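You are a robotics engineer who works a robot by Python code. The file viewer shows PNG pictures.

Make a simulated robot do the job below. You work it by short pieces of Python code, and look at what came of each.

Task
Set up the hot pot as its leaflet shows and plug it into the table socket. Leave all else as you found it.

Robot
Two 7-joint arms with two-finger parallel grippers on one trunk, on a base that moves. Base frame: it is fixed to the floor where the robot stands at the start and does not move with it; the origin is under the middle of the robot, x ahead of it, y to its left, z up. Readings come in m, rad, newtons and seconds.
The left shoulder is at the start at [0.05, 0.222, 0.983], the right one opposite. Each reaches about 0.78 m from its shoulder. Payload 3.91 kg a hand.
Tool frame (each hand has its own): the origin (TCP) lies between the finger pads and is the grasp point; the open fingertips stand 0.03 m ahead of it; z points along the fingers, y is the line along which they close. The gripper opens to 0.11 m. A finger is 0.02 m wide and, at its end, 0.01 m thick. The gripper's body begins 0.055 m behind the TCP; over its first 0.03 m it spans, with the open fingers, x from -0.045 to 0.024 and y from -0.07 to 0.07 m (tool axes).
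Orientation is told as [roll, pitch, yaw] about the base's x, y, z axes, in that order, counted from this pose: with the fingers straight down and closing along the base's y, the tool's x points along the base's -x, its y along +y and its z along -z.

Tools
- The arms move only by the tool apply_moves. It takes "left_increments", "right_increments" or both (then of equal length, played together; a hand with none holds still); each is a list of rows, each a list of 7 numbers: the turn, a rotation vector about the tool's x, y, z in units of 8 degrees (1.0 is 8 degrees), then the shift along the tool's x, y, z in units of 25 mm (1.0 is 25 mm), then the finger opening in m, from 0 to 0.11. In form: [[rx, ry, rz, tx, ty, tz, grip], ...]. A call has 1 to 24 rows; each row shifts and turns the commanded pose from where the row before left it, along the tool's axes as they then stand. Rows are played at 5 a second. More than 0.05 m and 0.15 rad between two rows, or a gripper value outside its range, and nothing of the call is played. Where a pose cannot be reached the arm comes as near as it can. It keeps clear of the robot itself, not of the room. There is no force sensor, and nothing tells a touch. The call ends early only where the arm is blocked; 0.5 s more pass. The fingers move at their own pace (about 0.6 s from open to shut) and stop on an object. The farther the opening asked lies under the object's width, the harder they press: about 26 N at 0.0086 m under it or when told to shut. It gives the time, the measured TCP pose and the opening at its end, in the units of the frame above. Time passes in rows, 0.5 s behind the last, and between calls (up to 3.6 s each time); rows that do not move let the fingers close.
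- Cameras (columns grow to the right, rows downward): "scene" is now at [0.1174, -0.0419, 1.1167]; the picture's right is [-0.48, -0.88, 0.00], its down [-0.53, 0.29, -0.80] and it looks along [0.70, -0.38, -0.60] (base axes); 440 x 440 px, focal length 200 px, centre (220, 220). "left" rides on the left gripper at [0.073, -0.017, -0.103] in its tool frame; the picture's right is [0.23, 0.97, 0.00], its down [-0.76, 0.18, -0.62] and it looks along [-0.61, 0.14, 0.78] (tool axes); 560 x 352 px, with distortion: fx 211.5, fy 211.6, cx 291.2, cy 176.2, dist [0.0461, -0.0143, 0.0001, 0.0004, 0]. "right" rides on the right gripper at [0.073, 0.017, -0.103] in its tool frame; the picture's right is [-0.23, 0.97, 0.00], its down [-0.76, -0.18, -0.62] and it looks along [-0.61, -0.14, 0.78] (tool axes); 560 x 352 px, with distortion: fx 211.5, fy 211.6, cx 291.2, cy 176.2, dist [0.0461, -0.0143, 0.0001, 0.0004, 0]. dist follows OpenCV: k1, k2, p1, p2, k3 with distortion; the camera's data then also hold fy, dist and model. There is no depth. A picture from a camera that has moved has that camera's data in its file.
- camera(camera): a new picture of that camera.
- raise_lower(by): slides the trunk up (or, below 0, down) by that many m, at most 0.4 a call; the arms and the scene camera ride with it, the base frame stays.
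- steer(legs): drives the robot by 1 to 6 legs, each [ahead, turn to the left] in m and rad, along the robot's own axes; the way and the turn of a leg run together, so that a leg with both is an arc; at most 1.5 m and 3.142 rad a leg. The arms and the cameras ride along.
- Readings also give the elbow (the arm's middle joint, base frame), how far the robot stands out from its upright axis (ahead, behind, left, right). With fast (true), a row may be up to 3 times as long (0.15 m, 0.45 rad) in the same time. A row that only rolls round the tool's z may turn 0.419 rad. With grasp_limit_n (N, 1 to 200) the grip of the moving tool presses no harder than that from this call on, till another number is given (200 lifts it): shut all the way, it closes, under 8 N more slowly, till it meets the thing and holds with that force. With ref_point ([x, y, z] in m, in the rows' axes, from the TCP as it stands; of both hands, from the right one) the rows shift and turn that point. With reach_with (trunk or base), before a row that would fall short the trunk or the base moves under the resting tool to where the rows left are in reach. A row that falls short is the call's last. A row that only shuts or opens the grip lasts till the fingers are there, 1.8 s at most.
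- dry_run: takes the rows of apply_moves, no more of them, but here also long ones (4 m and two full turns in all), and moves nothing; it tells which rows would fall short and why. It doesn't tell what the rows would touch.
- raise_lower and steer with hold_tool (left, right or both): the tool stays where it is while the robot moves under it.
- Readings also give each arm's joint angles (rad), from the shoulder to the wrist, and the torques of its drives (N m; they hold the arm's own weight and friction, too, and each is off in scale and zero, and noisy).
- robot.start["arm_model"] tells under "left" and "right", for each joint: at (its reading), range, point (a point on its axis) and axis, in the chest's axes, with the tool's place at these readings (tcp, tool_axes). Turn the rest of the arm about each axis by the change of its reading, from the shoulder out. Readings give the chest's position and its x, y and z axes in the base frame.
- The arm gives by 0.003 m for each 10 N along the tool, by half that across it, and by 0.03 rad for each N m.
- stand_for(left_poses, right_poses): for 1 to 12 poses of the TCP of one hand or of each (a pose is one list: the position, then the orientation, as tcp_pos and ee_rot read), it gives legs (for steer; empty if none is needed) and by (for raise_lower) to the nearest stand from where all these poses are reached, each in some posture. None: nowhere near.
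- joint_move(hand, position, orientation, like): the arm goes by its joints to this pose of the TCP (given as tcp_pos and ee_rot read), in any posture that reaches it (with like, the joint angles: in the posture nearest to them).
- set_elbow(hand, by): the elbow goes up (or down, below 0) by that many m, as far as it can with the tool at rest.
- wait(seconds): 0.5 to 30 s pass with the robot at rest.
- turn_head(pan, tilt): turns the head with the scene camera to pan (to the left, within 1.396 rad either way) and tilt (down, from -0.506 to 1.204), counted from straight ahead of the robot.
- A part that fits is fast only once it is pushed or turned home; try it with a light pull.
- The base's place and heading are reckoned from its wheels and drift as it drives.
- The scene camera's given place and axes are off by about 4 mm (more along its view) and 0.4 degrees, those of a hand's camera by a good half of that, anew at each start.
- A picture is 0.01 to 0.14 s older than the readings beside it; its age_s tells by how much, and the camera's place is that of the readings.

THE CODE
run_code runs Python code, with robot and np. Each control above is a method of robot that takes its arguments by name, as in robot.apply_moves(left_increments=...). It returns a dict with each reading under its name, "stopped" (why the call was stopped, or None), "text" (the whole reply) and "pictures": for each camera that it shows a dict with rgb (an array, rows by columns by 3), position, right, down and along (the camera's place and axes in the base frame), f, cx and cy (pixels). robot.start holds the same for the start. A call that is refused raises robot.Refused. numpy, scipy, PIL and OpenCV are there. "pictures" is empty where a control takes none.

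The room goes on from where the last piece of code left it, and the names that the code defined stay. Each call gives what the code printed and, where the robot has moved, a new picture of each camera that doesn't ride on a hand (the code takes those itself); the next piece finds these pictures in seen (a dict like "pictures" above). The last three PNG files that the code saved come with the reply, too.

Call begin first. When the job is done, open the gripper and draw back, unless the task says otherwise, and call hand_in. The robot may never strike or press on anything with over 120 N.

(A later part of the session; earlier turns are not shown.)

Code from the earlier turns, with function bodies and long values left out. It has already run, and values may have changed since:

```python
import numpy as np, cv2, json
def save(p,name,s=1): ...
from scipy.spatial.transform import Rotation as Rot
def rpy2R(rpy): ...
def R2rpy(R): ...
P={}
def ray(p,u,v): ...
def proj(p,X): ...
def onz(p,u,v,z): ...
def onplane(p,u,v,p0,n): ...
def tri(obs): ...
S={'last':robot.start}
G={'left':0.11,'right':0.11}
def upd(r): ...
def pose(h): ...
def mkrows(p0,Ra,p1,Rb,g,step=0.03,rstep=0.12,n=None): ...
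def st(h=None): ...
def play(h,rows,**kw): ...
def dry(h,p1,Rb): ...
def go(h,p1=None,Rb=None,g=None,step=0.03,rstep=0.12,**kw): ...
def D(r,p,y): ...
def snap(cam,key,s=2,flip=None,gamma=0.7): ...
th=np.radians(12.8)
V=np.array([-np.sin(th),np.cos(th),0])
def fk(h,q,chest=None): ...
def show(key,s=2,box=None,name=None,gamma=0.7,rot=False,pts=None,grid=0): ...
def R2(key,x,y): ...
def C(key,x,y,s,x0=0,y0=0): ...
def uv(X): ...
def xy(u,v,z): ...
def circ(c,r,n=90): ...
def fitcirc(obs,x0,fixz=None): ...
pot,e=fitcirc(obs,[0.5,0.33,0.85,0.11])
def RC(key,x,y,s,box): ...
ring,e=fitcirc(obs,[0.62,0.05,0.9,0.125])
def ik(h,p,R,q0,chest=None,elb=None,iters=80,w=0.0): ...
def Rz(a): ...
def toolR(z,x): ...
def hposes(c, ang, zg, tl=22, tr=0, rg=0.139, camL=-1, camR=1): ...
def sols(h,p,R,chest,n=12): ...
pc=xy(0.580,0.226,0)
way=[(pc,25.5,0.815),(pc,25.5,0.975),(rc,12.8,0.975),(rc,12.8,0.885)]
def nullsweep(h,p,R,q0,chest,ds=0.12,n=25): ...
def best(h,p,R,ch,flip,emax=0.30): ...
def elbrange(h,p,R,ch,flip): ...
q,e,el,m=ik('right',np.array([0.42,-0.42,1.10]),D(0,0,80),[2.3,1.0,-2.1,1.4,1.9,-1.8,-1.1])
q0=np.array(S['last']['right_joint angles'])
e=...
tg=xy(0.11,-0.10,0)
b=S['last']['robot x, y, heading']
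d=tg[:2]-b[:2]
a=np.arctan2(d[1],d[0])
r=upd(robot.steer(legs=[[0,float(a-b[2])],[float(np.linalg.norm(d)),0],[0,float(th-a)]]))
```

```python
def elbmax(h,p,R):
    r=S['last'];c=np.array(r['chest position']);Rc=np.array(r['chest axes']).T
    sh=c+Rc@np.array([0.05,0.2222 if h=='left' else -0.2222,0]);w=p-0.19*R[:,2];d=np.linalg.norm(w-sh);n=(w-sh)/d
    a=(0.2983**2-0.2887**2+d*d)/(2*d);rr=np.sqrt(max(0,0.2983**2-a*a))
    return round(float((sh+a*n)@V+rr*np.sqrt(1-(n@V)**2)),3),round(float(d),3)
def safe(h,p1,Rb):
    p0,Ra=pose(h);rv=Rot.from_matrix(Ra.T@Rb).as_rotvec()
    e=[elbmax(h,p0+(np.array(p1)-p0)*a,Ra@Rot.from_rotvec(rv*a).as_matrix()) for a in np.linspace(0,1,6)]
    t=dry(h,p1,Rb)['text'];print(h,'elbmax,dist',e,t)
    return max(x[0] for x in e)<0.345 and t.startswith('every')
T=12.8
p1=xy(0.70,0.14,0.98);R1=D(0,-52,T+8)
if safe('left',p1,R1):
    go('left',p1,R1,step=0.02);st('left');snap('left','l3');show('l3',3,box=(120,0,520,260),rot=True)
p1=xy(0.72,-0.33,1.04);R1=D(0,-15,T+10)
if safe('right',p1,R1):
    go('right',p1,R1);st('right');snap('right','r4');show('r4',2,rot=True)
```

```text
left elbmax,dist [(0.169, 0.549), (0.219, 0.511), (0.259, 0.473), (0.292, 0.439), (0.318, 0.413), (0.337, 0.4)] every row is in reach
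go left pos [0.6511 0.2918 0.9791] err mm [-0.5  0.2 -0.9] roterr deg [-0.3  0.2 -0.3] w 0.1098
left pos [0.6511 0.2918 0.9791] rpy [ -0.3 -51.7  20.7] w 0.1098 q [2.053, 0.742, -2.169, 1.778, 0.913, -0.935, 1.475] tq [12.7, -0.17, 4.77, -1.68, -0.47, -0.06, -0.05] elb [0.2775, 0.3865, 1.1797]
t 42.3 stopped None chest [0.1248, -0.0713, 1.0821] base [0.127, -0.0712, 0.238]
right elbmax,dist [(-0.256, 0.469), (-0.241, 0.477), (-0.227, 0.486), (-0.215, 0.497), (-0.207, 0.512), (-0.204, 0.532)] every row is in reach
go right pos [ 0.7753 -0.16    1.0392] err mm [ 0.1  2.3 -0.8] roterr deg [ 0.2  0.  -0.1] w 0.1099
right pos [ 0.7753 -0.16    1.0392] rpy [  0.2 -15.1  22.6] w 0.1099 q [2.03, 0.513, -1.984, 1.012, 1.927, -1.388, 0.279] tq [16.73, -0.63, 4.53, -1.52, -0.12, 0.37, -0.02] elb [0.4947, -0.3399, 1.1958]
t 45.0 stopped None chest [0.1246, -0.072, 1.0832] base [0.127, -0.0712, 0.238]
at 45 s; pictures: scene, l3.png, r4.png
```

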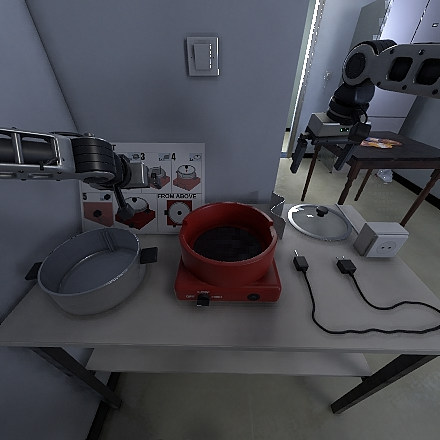

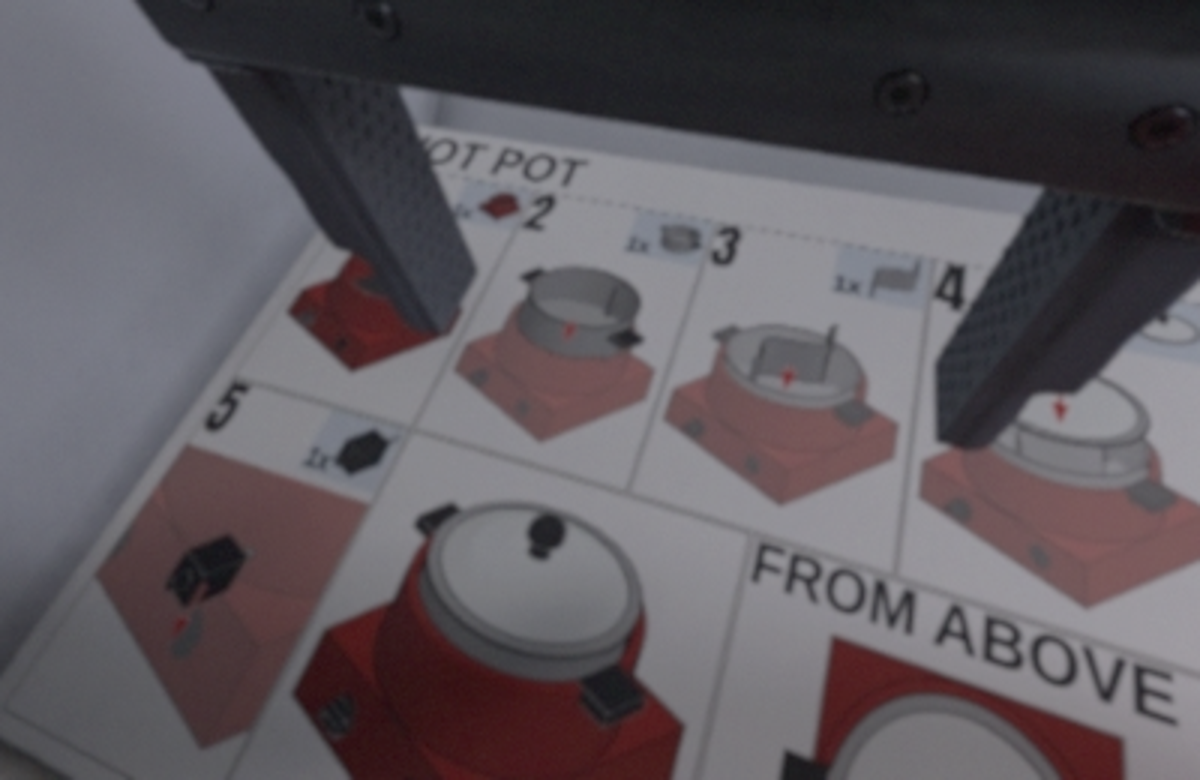

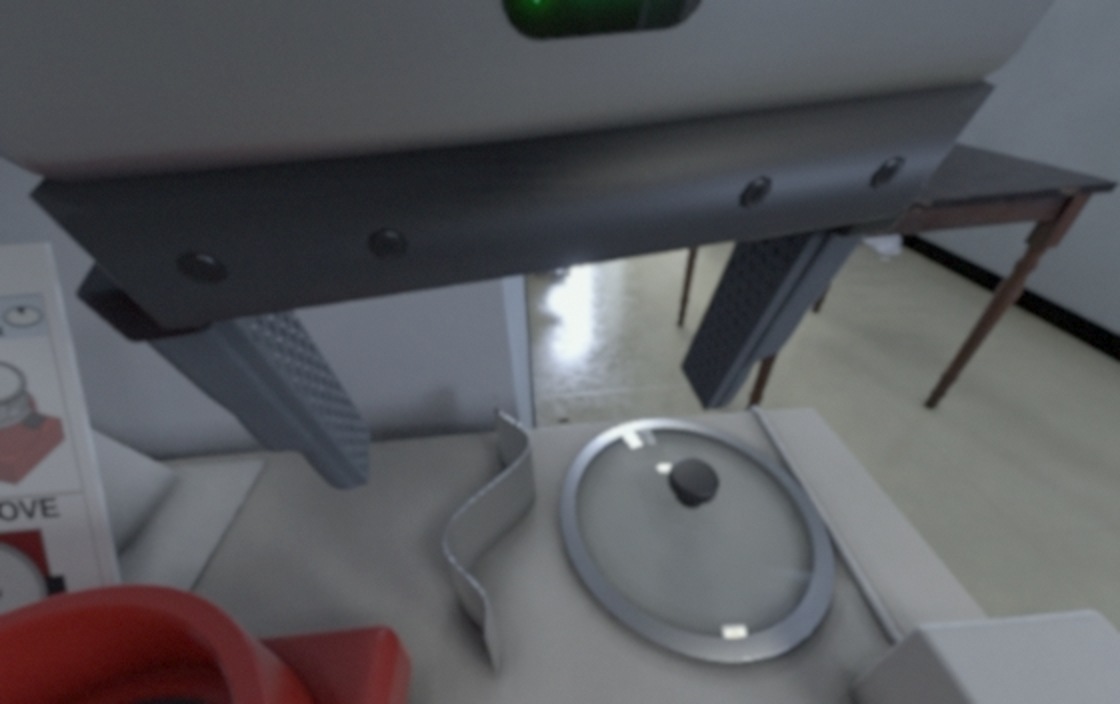

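```python
b=S['last']['robot x, y, heading'];bc=np.array([b[0],b[1],0]);dth=np.radians(42)-b[2]
hp=hposes(pc,25.5,1.0)
pre={h:(bc+Rz(-dth)@(hp[h][0]-bc),Rz(-dth)@hp[h][1]) for h in hp}
for h in pre: print(h,uv(pre[h][0]),np.degrees(R2rpy(pre[h][1])))
# left: first back and up
p1=xy(0.60,0.12,1.06);R1=D(0,-15,T+20)
if safe('left',p1,R1): go('left',p1,R1,step=0.02)
if safe('left',*pre['left']): go('left',*pre['left'],step=0.02)
if safe('right',*pre['right']): go('right',*pre['right'])
st()
snap('right','r5');snap('left','l4')
```

```text
left [0.7126 0.0896 1.0185] [  0.     -22.      87.1364]
right [ 0.6395 -0.1709  1.02  ] [ 0.      0.     87.1364]
left elbmax,dist [(0.337, 0.401), (0.334, 0.401), (0.33, 0.405), (0.324, 0.412), (0.318, 0.422), (0.312, 0.433)] every row is in reach
go left pos [0.5588 0.2471 1.0597] err mm [ 0.3 -2.8 -0.3] roterr deg [ 0.2 -0.4 -0.1] w 0.1098
left elbmax,dist [(0.311, 0.431), (0.29, 0.452), (0.266, 0.475), (0.237, 0.502), (0.202, 0.531), (0.155, 0.562)] every row is in reach
go left pos [0.673  0.2476 1.0162] err mm [-2.   2.4 -2.3] roterr deg [-0.1  0.   0.4] w 0.1098
right elbmax,dist [(-0.203, 0.531), (-0.182, 0.524), (-0.162, 0.52), (-0.143, 0.517), (-0.126, 0.517), (-0.111, 0.518)] every row is in reach
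go right pos [ 0.6613 -0.0253  1.0213] err mm [-0.2 -0.4  1.3] roterr deg [-0.2 -0.   0.3] w 0.1099
left pos [0.6729 0.2475 1.0167] rpy [  0.1 -21.9  87.3] w 0.1098 q [1.965, 0.103, -2.131, 0.73, 1.836, -1.634, 1.784] tq [16.18, 1.97, 2.11, -2.78, -0.18, -0.11, -0.01] elb [0.3887, 0.2387, 1.1868]
right pos [ 0.6613 -0.0253  1.0213] rpy [-0.1  0.2 87.4] w 0.1099 q [1.977, 0.257, -1.847, 1.121, 1.995, -1.6, -0.471] tq [16.52, 0.63, 5.41, -1.34, -0.02, 0.11, 0.02] elb [0.5026, -0.2667, 1.1944]
t 52.4 stopped None chest [0.1247, -0.0704, 1.0837] base [0.127, -0.0712, 0.238]
at 52 s; pictures: scene, r5.png, l4.png
```

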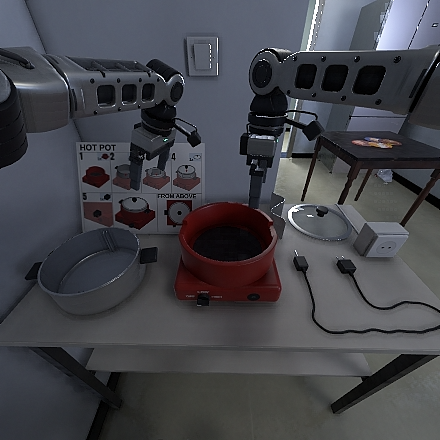

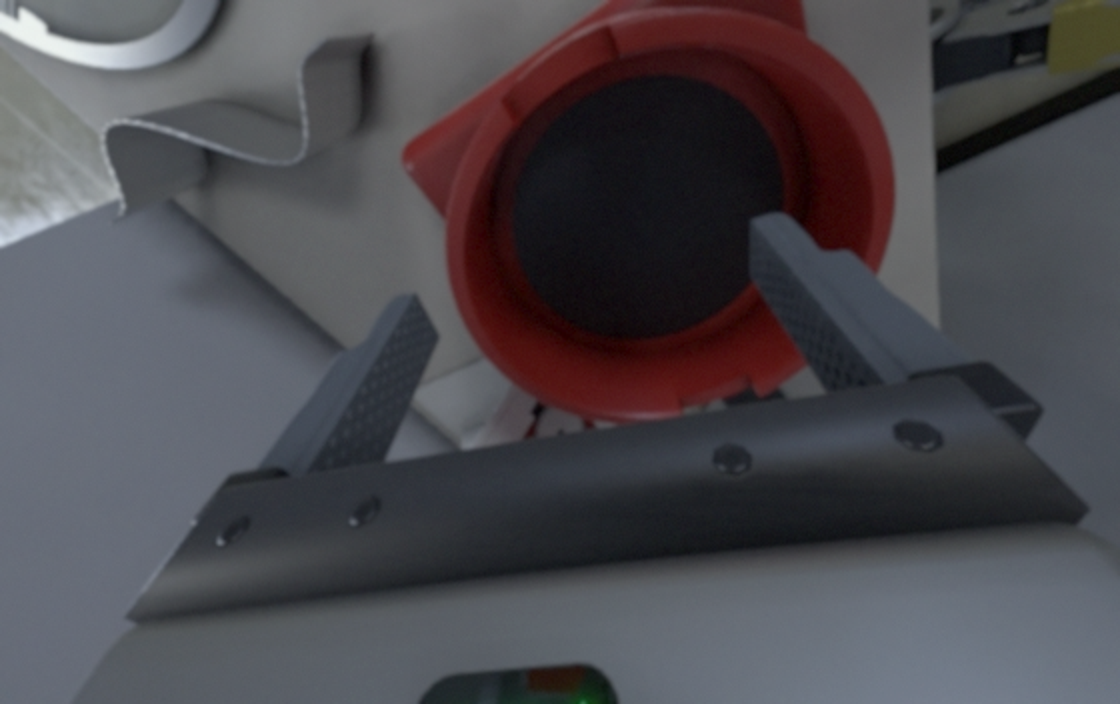

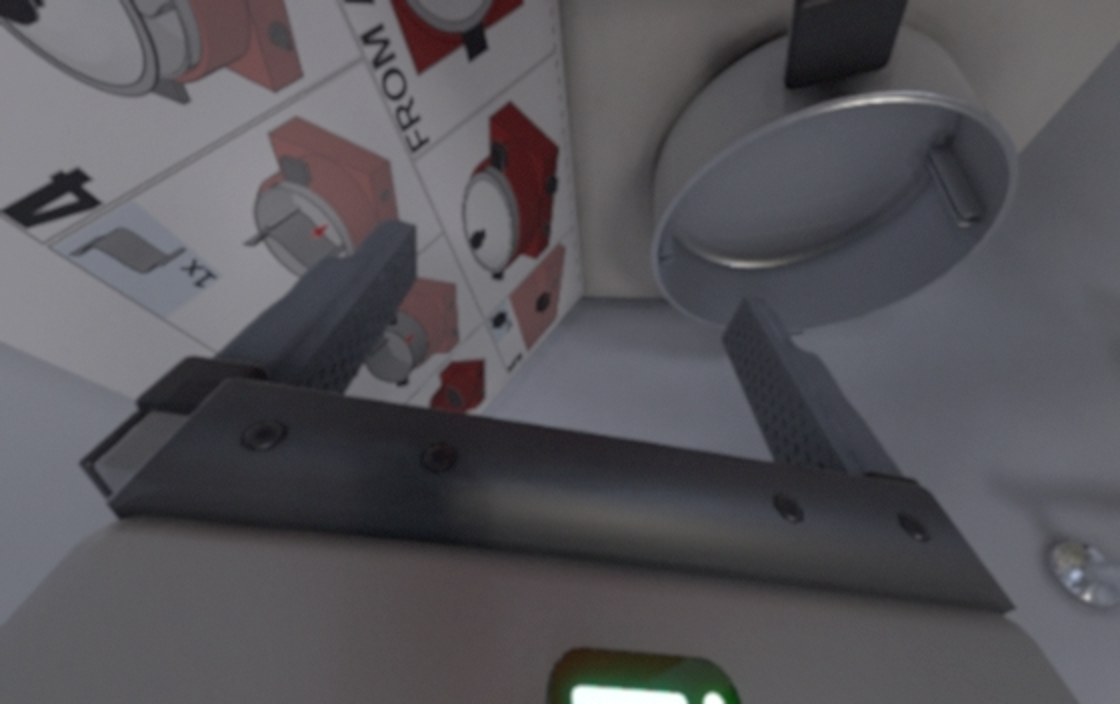

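```python
print('shiny',uv(onplane(P['l4'],1085/2,572/2,0.41*V,V)))
print('leaflet TR',uv(tri([C('s6',511,358,2.5),R2('r4',50,243),C('s3',862,45,5,0,110)])[0]))
print('leaflet TL',uv(tri([C('s6',191,355,2.5),C('s3',162,63,5,0,110),C('s2',717,392,2)])[0]))
upd(robot.turn_head(pan=1.0,tilt=0.45)); snap('scene','s7',2.5)
show('l4',6,box=(480,240,560,330),name='c')
```

```text
shiny [0.3153 0.41   1.0262]
leaflet TR [ 0.8936 -0.0357  1.025 ]
leaflet TL [0.8814 0.3699 1.026 ]
at 54 s; pictures: scene, s7.png, c.png
```

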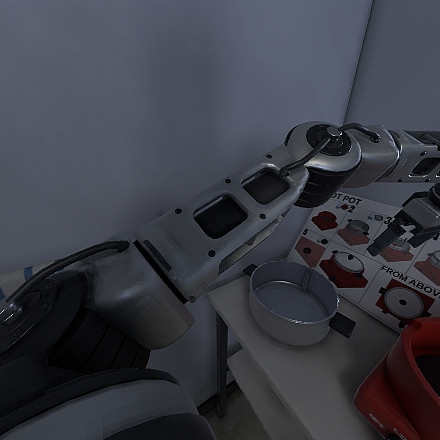

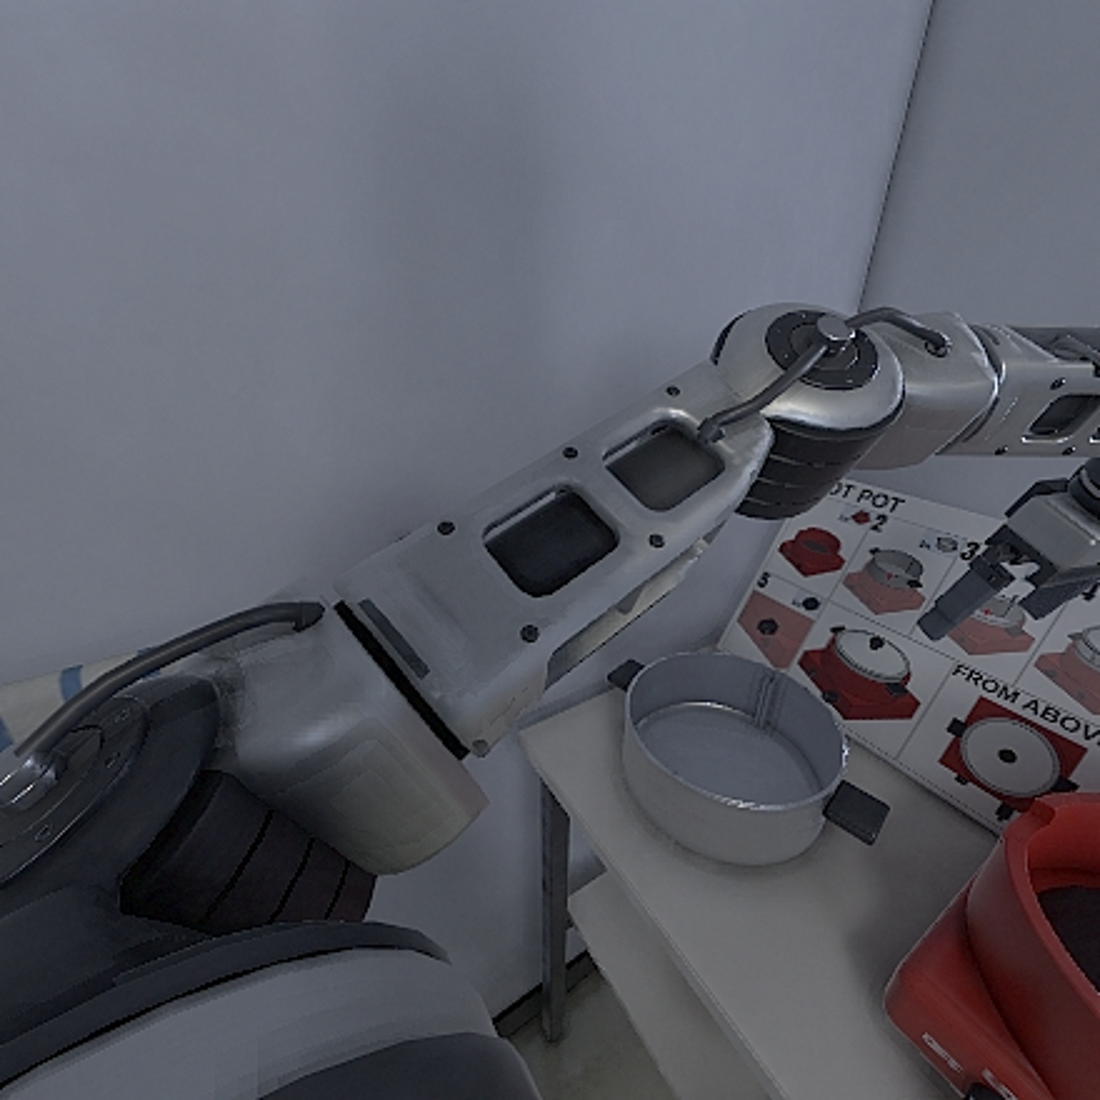

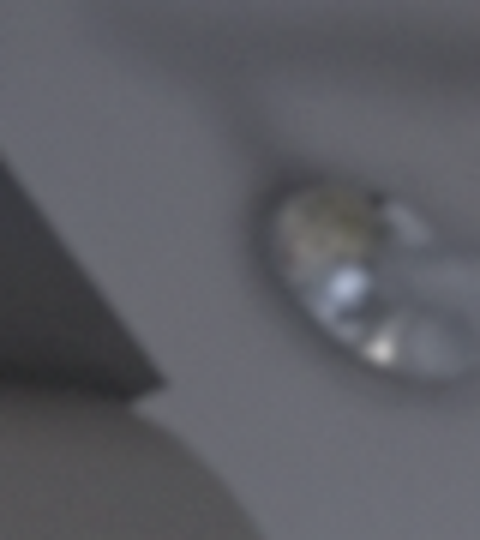

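```python
upd(robot.turn_head(pan=-0.1,tilt=0.65))
r=upd(robot.steer(legs=[[0,float(dth)]])); st()
print('elbV',np.array(r['left_elbow'])@V,uv(pose('left')[0]),uv(pose('right')[0]))
snap('right','r6');snap('left','l5');snap('scene','s8',2.5)
```

```text
left pos [0.4548 0.4701 1.0172] rpy [  0.1 -22.  116.4] w 0.1098 q [1.962, 0.099, -2.129, 0.723, 1.834, -1.639, 1.787] tq [17.03, 1.66, 1.83, -2.95, -0.28, -0.11, -0.04] elb [0.2097, 0.328, 1.1848]
right pos [0.5734 0.2263 1.0205] rpy [  0.    0.  115.8] w 0.1099 q [1.977, 0.257, -1.847, 1.121, 1.993, -1.599, -0.468] tq [16.04, 1.01, 4.99, -1.75, 0.02, 0.0, -0.07] elb [0.5512, -0.0608, 1.1947]
t 57.8 stopped None chest [0.1246, -0.0702, 1.0837] base [0.1238, -0.0702, 0.735]
elbV 0.2733902682614225 [0.5476 0.3577 1.0172] [0.6093 0.0936 1.0205]
at 58 s; pictures: scene, r6.png, l5.png, s8.png
```

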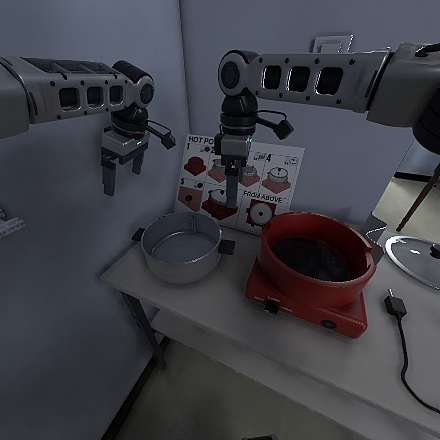

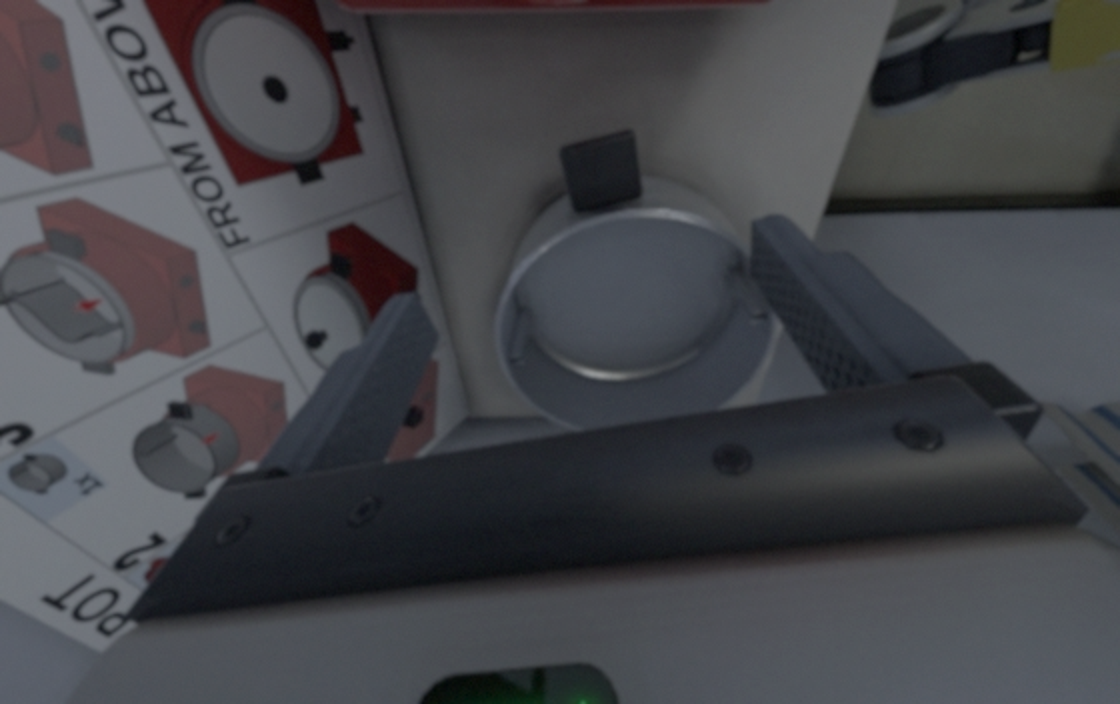

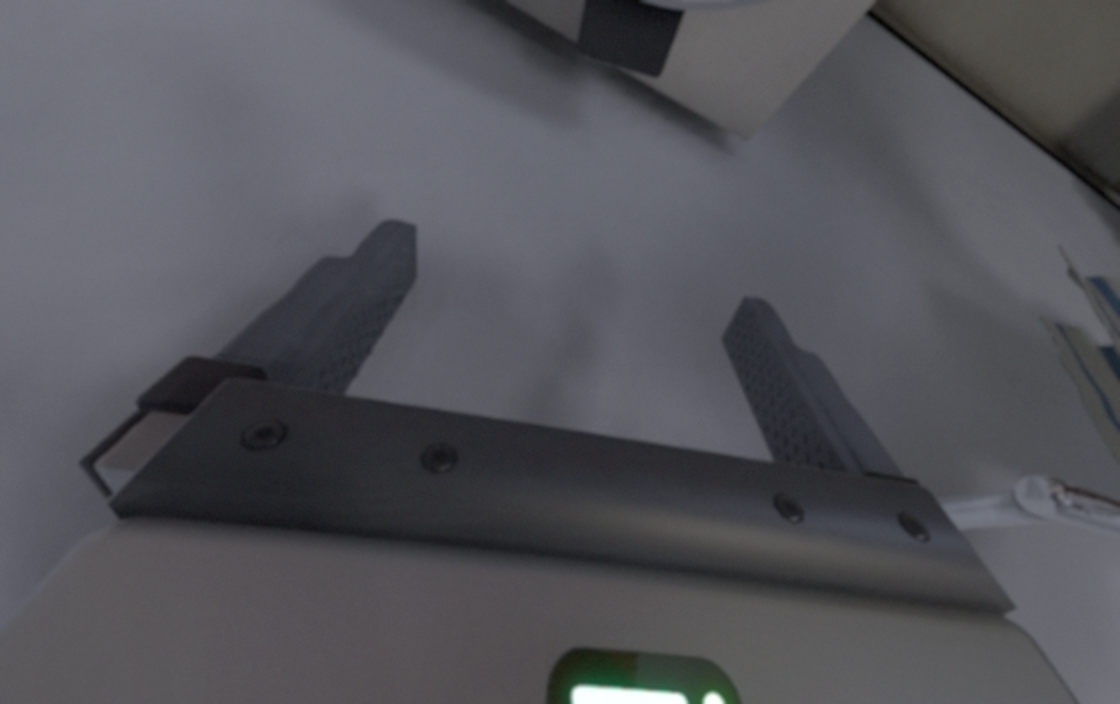

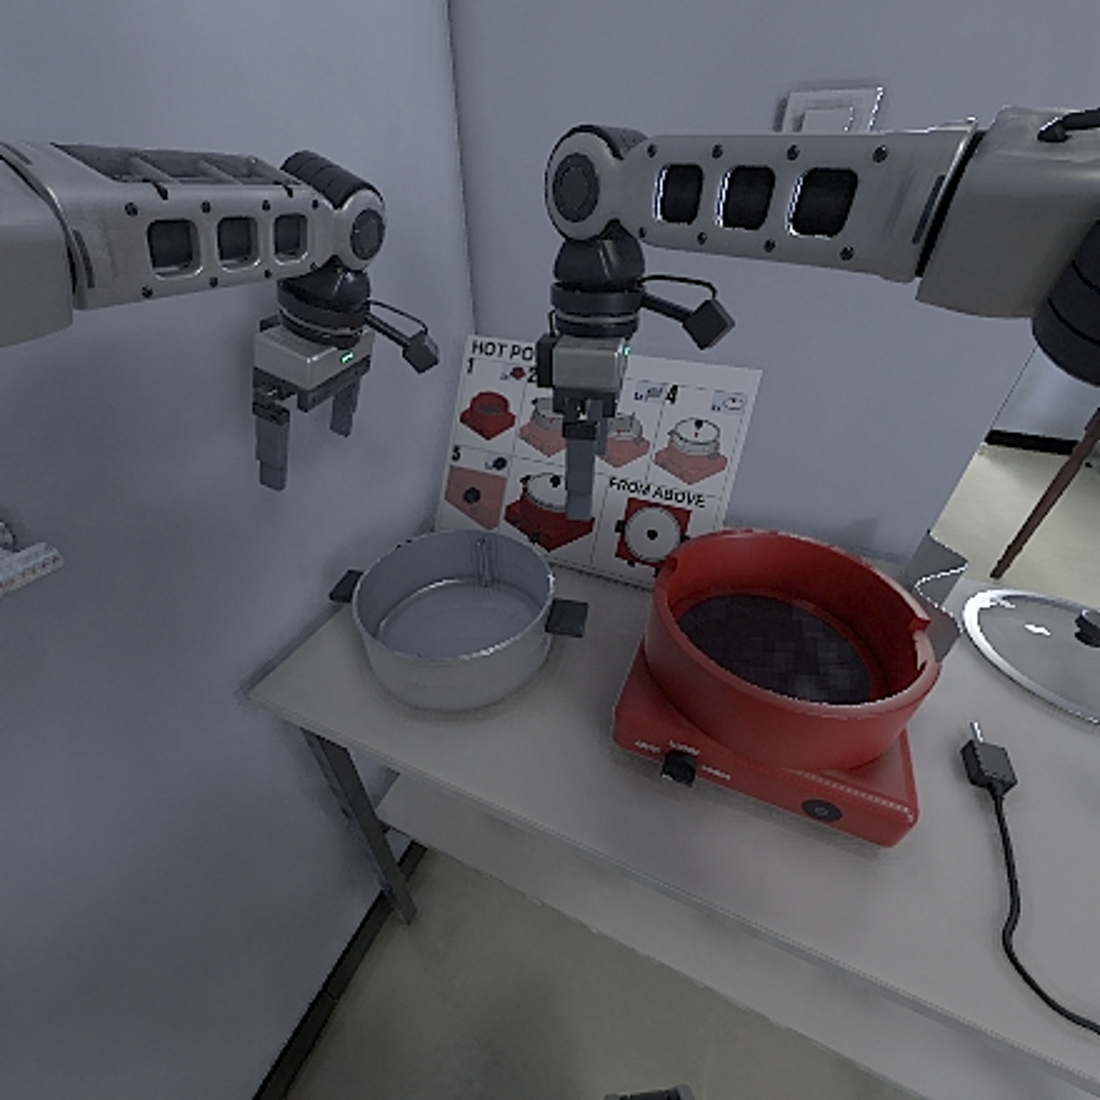

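```python
upd(robot.turn_head(pan=0.8,tilt=0.65)); snap('scene','s9',2.5)
upd(robot.turn_head(pan=-0.1,tilt=0.65))
show('r6',8,box=(240,45,360,125),name='a')
show('s8',8,box=(120,200,250,290),name='b')
```

```text
at 61 s; pictures: scene, s9.png, a.png, b.png
```

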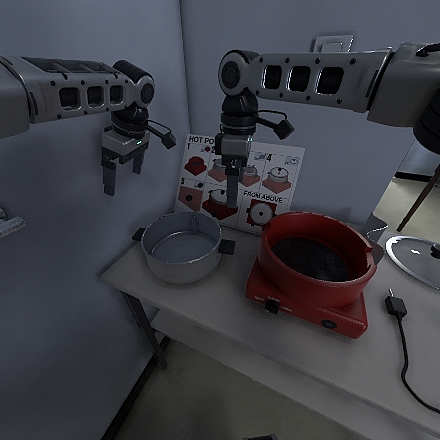

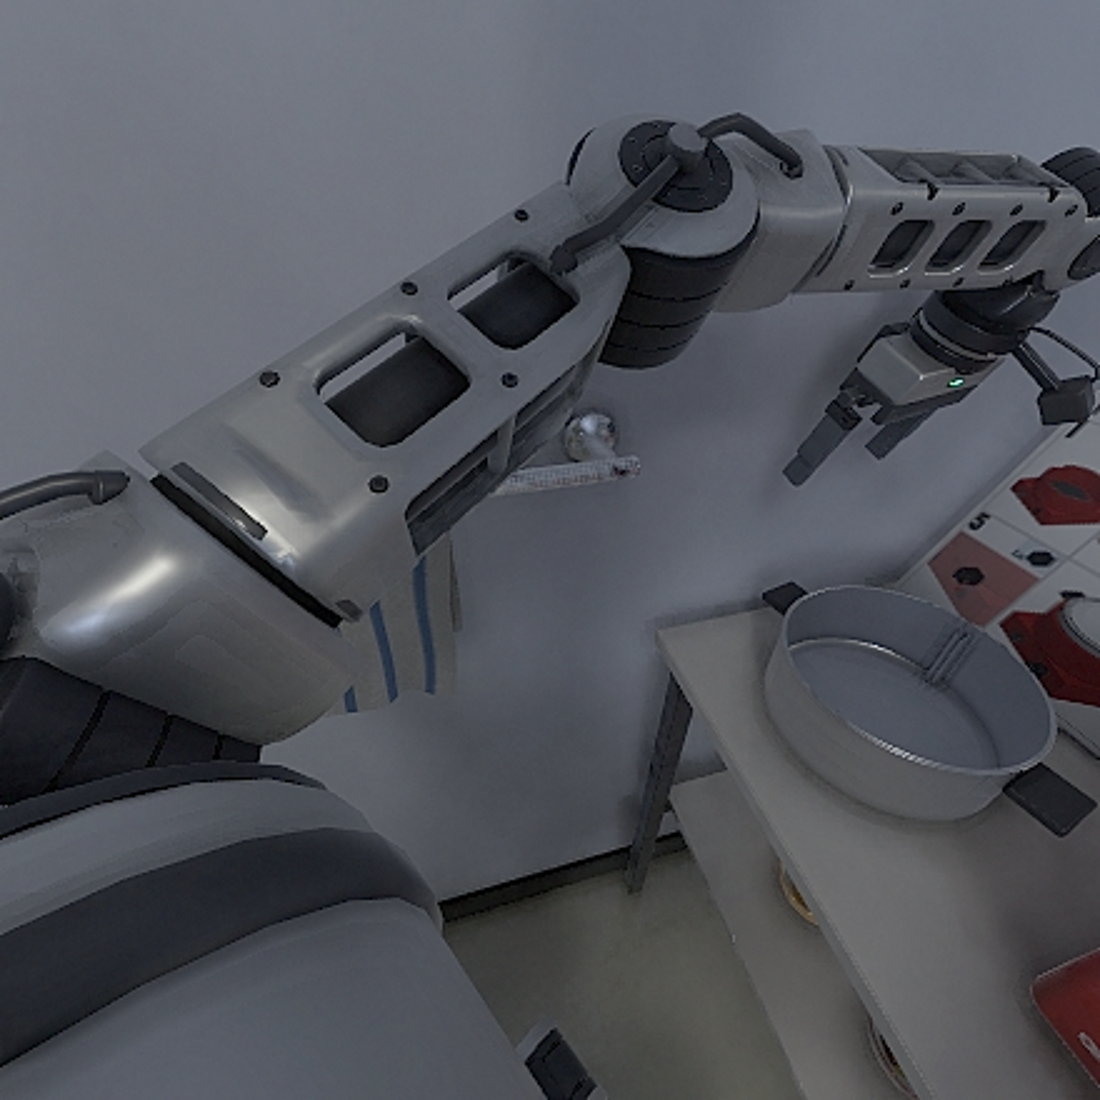

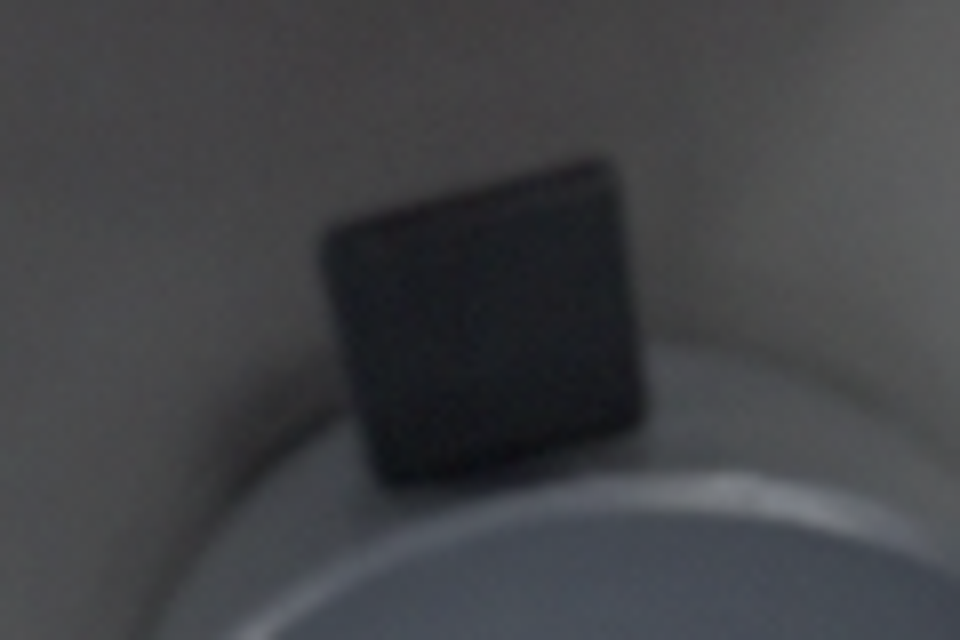

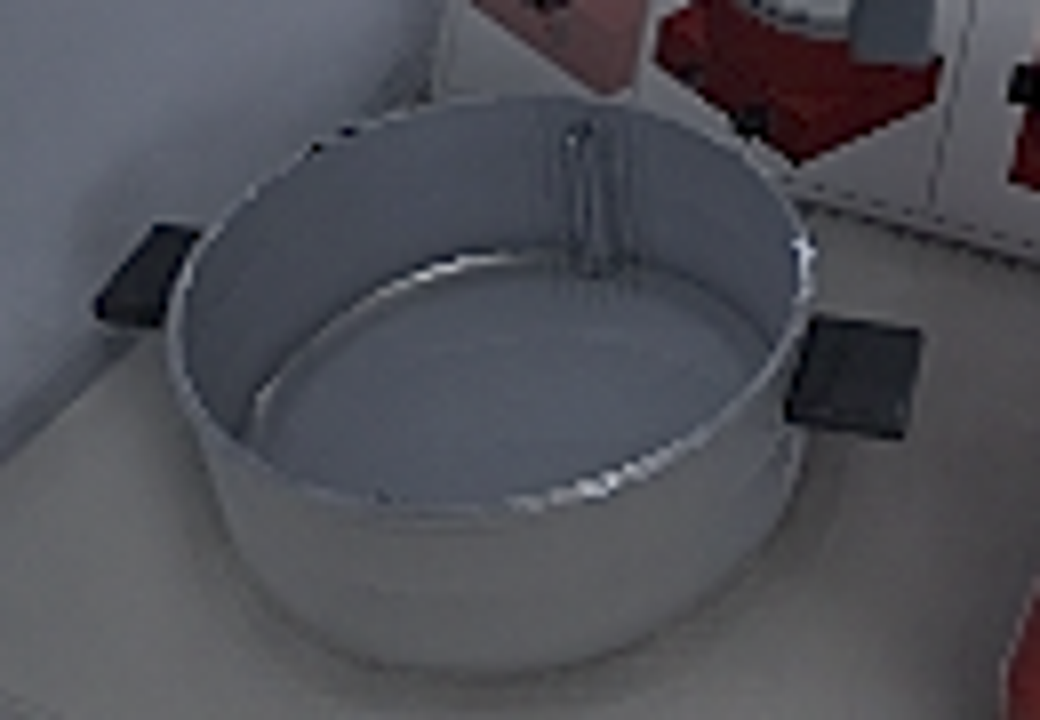

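```python
X,e=tri([C('s9',590,437,2.5),C('l4',1087,572,2)]);print('post',uv(X),e)
print('rail end',[uv(onplane(P['s9'],637/2.5,466/2.5,v*V,V)) for v in (0.34,0.36)])
A=lambda x,y:C('r6',x,y,8,240,45);B=lambda x,y:C('s8',x,y,8,120,200)
H={}
for n,o in dict(Rfo=[A(325,250),B(924,328)],Rno=[A(612,182),B(908,425)],Rfi=[A(380,484),B(812,317)],Rni=[A(646,428),B(786,410)],Lfo=[C('l5',578,52,2),B(156,224)],Lno=[C('l5',659,77,2),B(94,303)]).items():
    X,e=tri(o);H[n]=X;print(n,uv(X),e)
obs=[B(x,y) for x,y in [(166,330),(200,230),(310,150),(430,105),(540,95),(680,115),(780,180),(818,260),(790,355),(700,445),(600,495),(450,522),(300,495),(200,425)]]+[C('r6',x,y,2) for x,y in [(495,335),(510,275),(560,226),(650,205),(720,222),(782,315),(762,375),(520,395)]]+[A(700,473),A(400,520),A(240,625)]
pot2,e=fitcirc(obs,[0.5,0.33,0.85,0.11]);print(pot2,e,uv(pot2[:3]))
show('r6',4,box=(220,50,420,230),pts=np.r_[circ(pot2[:3],pot2[3]),list(H.values())],name='a')
```

```text
post [0.3079 0.4152 1.0235] [0.0019, 0.0019]
rail end [array([0.3223, 0.34  , 1.0278]), array([0.3319, 0.36  , 1.0165])]
Rfo [0.6234 0.0892 0.8242] [0.0023, 0.0023]
Rno [0.5774 0.0787 0.8236] [0.0031, 0.0031]
Rfi [0.6148 0.1286 0.8221] [0.0018, 0.0018]
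Rni [0.5683 0.1184 0.8227] [0.0021, 0.0021]
Lfo [0.5598 0.3813 0.8225] [0.0006, 0.0006]
Lno [0.5139 0.3698 0.8237] [0.0012, 0.0012]
[0.5014 0.3472 0.8474 0.1116] 0.006449082837057543 [0.5659 0.2275 0.8474]
at 61 s; pictures: a.png
```

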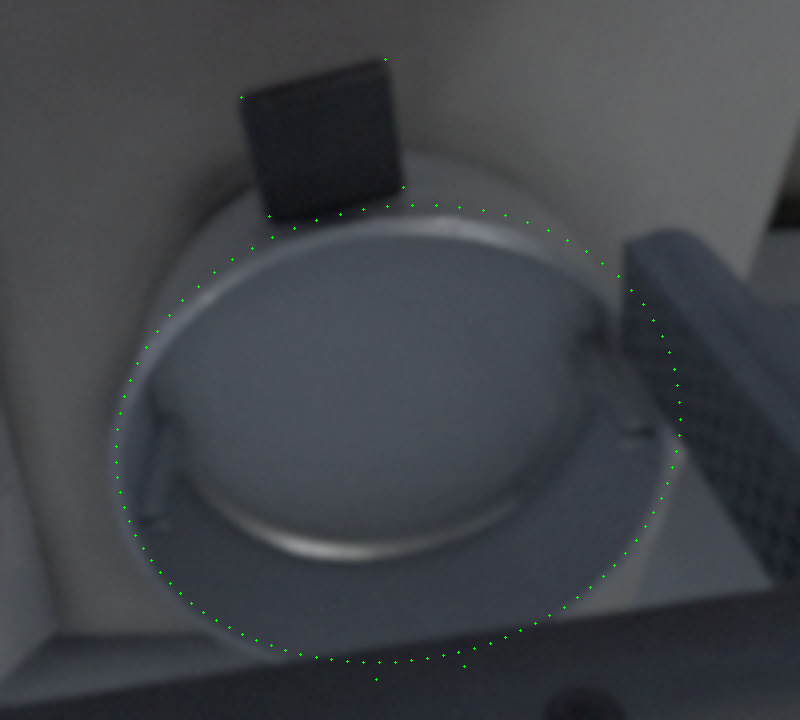

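```python
def go2(tg,g=None,step=0.02,rstep=0.08,**kw):
    n=1
    for h in tg:
        p0,Ra=pose(h);n=max(n,int(np.ceil(max(np.linalg.norm(tg[h][0]-p0)/step,Rot.from_matrix(Ra.T@tg[h][1]).magnitude()/rstep))))
        if g is not None: G[h]=g
    rows={h:mkrows(*pose(h),tg[h][0],tg[h][1],G[h],n=n) for h in tg}
    for i in range(0,n,24):
        r=upd(robot.apply_moves(**{h+'_increments':rows[h][i:i+24] for h in tg},**kw))
        if r['stopped']: print('STOPPED',r['stopped']);break
    for h in tg:
        p,R=pose(h);print(h,uv(p),'err',((uv(p)-uv(tg[h][0]))*1000).round(1),np.degrees(Rot.from_matrix(R@tg[h][1].T).as_rotvec()).round(1),'w',r[h+'_gripper_width'],'elb',uv(r[h+'_elbow']))
    return r
pc=xy(0.5686,0.2298,0);pa=12.8+12.3
upd(robot.raise_lower(by=0.05))
go2(hposes(pc,pa,0.96),g=0.08)
go2(hposes(pc,pa,0.885))
st()
snap('right','r7');snap('left','l6');snap('scene','s10',2.5)
```

```text
left [0.5413 0.3586 0.9783] err [ 0.7  0.3 -0.2] [0.1 0.  0.1] w 0.08 elb [0.2737 0.2931 1.2083]
right [0.5987 0.0953 0.9819] err [0.5 1.3 1.9] [-0.1 -0.1  0.2] w 0.08 elb [ 0.5375 -0.1841  1.2075]
left [0.5405 0.3562 0.9045] err [-0.  -2.1  1. ] [0.2 0.1 0.1] w 0.08 elb [0.2795 0.2945 1.1637]
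right [0.5988 0.0931 0.9018] err [ 0.6 -0.9 -3.2] [-0.   0.1 -0.2] w 0.08 elb [ 0.54   -0.1768  1.1711]
left pos [0.4482 0.4671 0.9045] rpy [  0.1 -22.2 115.2] w 0.08 q [1.716, 0.175, -2.142, 0.916, 1.665, -1.388, 1.988] tq [16.9, 2.11, 2.36, -2.34, -0.25, -0.13, 0.04] elb [0.2073, 0.3491, 1.1637]
right pos [0.5633 0.2234 0.9018] rpy [  0.1   0.  114.9] w 0.08 q [1.728, 0.279, -1.974, 1.269, 1.833, -1.279, -0.346] tq [16.23, 0.36, 5.1, -1.11, 0.0, 0.05, -0.08] elb [0.5658, -0.0528, 1.1711]
t 64.8 stopped None chest [0.1257, -0.071, 1.1325] base [0.1238, -0.0702, 0.735]
at 65 s; pictures: scene, r7.png, l6.png, s10.png
```

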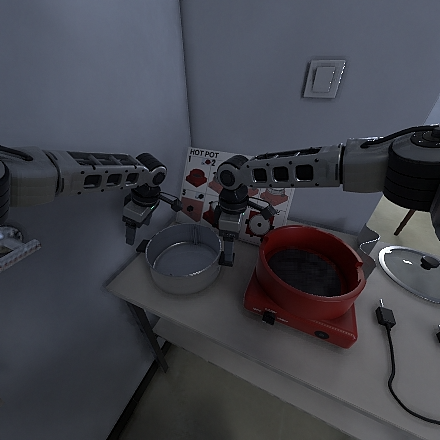

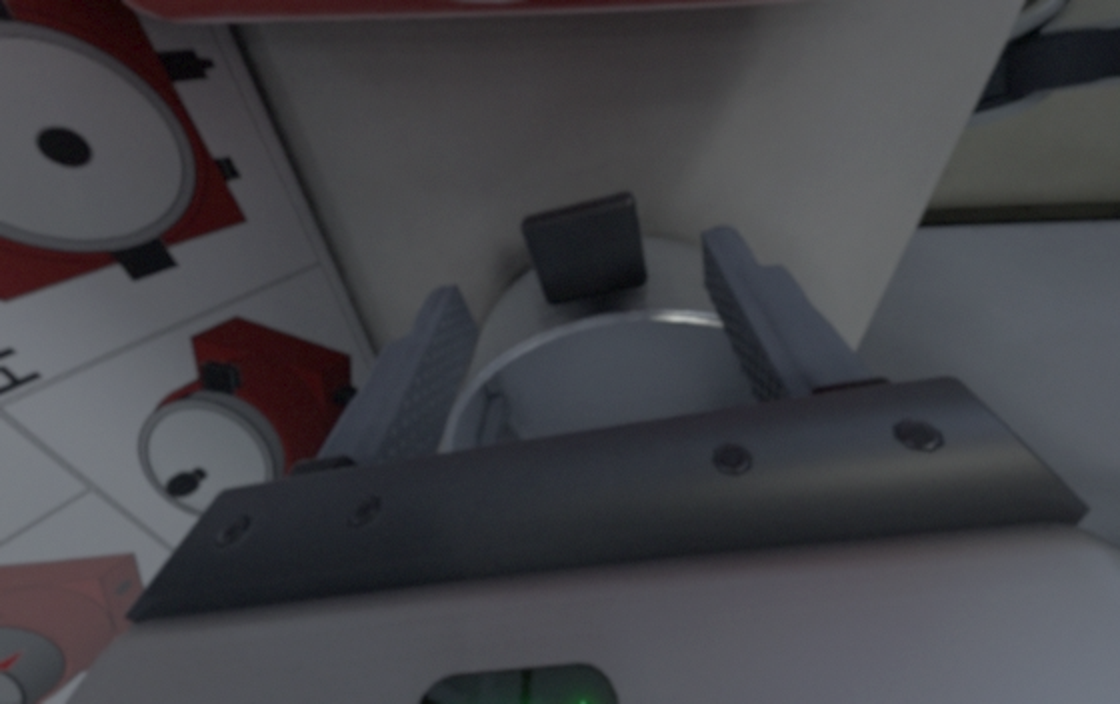

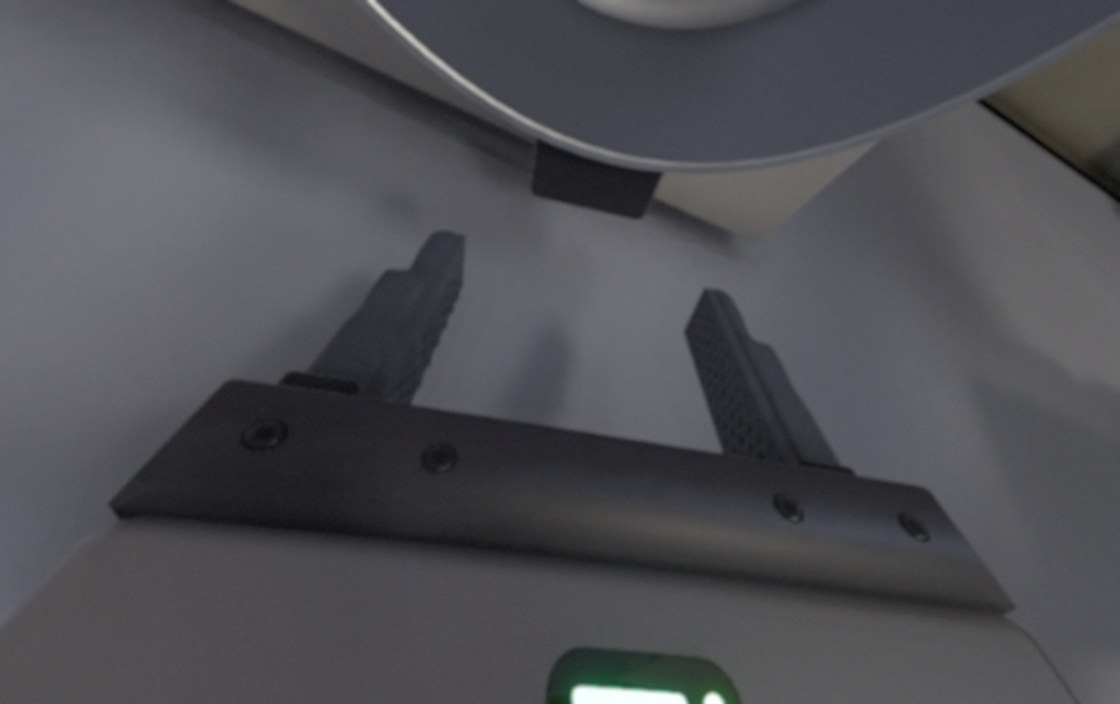

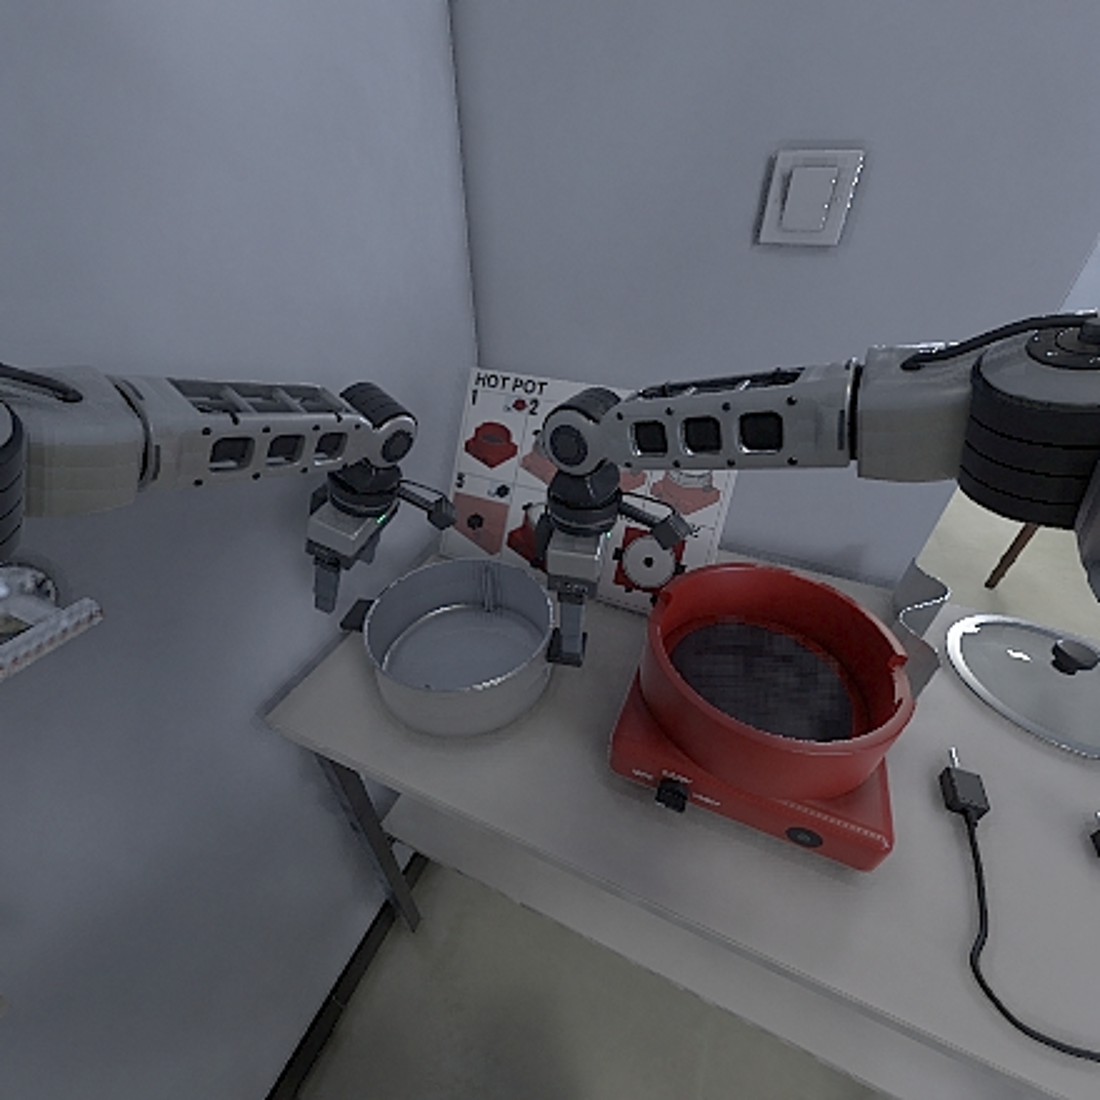

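```python
def tips(h,w=None,pz=None):
    p,R=pose(h) if pz is None else pz;w=S['last'][h+'_gripper_width'] if w is None else w
    return np.array([p+R@np.array([x,s*(w/2+y),0.03]) for x in (-0.01,0.01) for s in (-1,1) for y in (0,0.01)])
print(tri([C('r7',524,224,2),A(325,250)]),tri([C('r7',633,200,2),A(612,182)]))
for n,o in dict(Rfo=C('r7',523,225,2),Rno=C('r7',634,200,2),Rfi=C('r7',548,305,2),Rni=C('r7',648,284,2),Lfo=C('l6',531,193,2),Lno=C('l6',642,219,2)).items():
    print(n,uv(onz(P[o[0]],o[1],o[2],0.823)))
show('r7',6,box=(195,80,395,200),pts=np.r_[tips('right'),list(H.values())],name='a')
show('l6',6,box=(195,60,395,190),pts=np.r_[tips('left'),list(H.values())],name='b')
```

```text
(array([0.588 , 0.2269, 0.8251]), [0.0006, 0.0006]) (array([0.5446, 0.2078, 0.8228]), [0.0001, 0.0001])
Rfo [0.625  0.0919 0.823 ]
Rno [0.5768 0.082  0.823 ]
Rfi [0.6169 0.1333 0.823 ]
Rni [0.5676 0.1224 0.823 ]
Lfo [0.5598 0.3867 0.823 ]
Lno [0.5104 0.3759 0.823 ]
at 65 s; pictures: a.png, b.png
```

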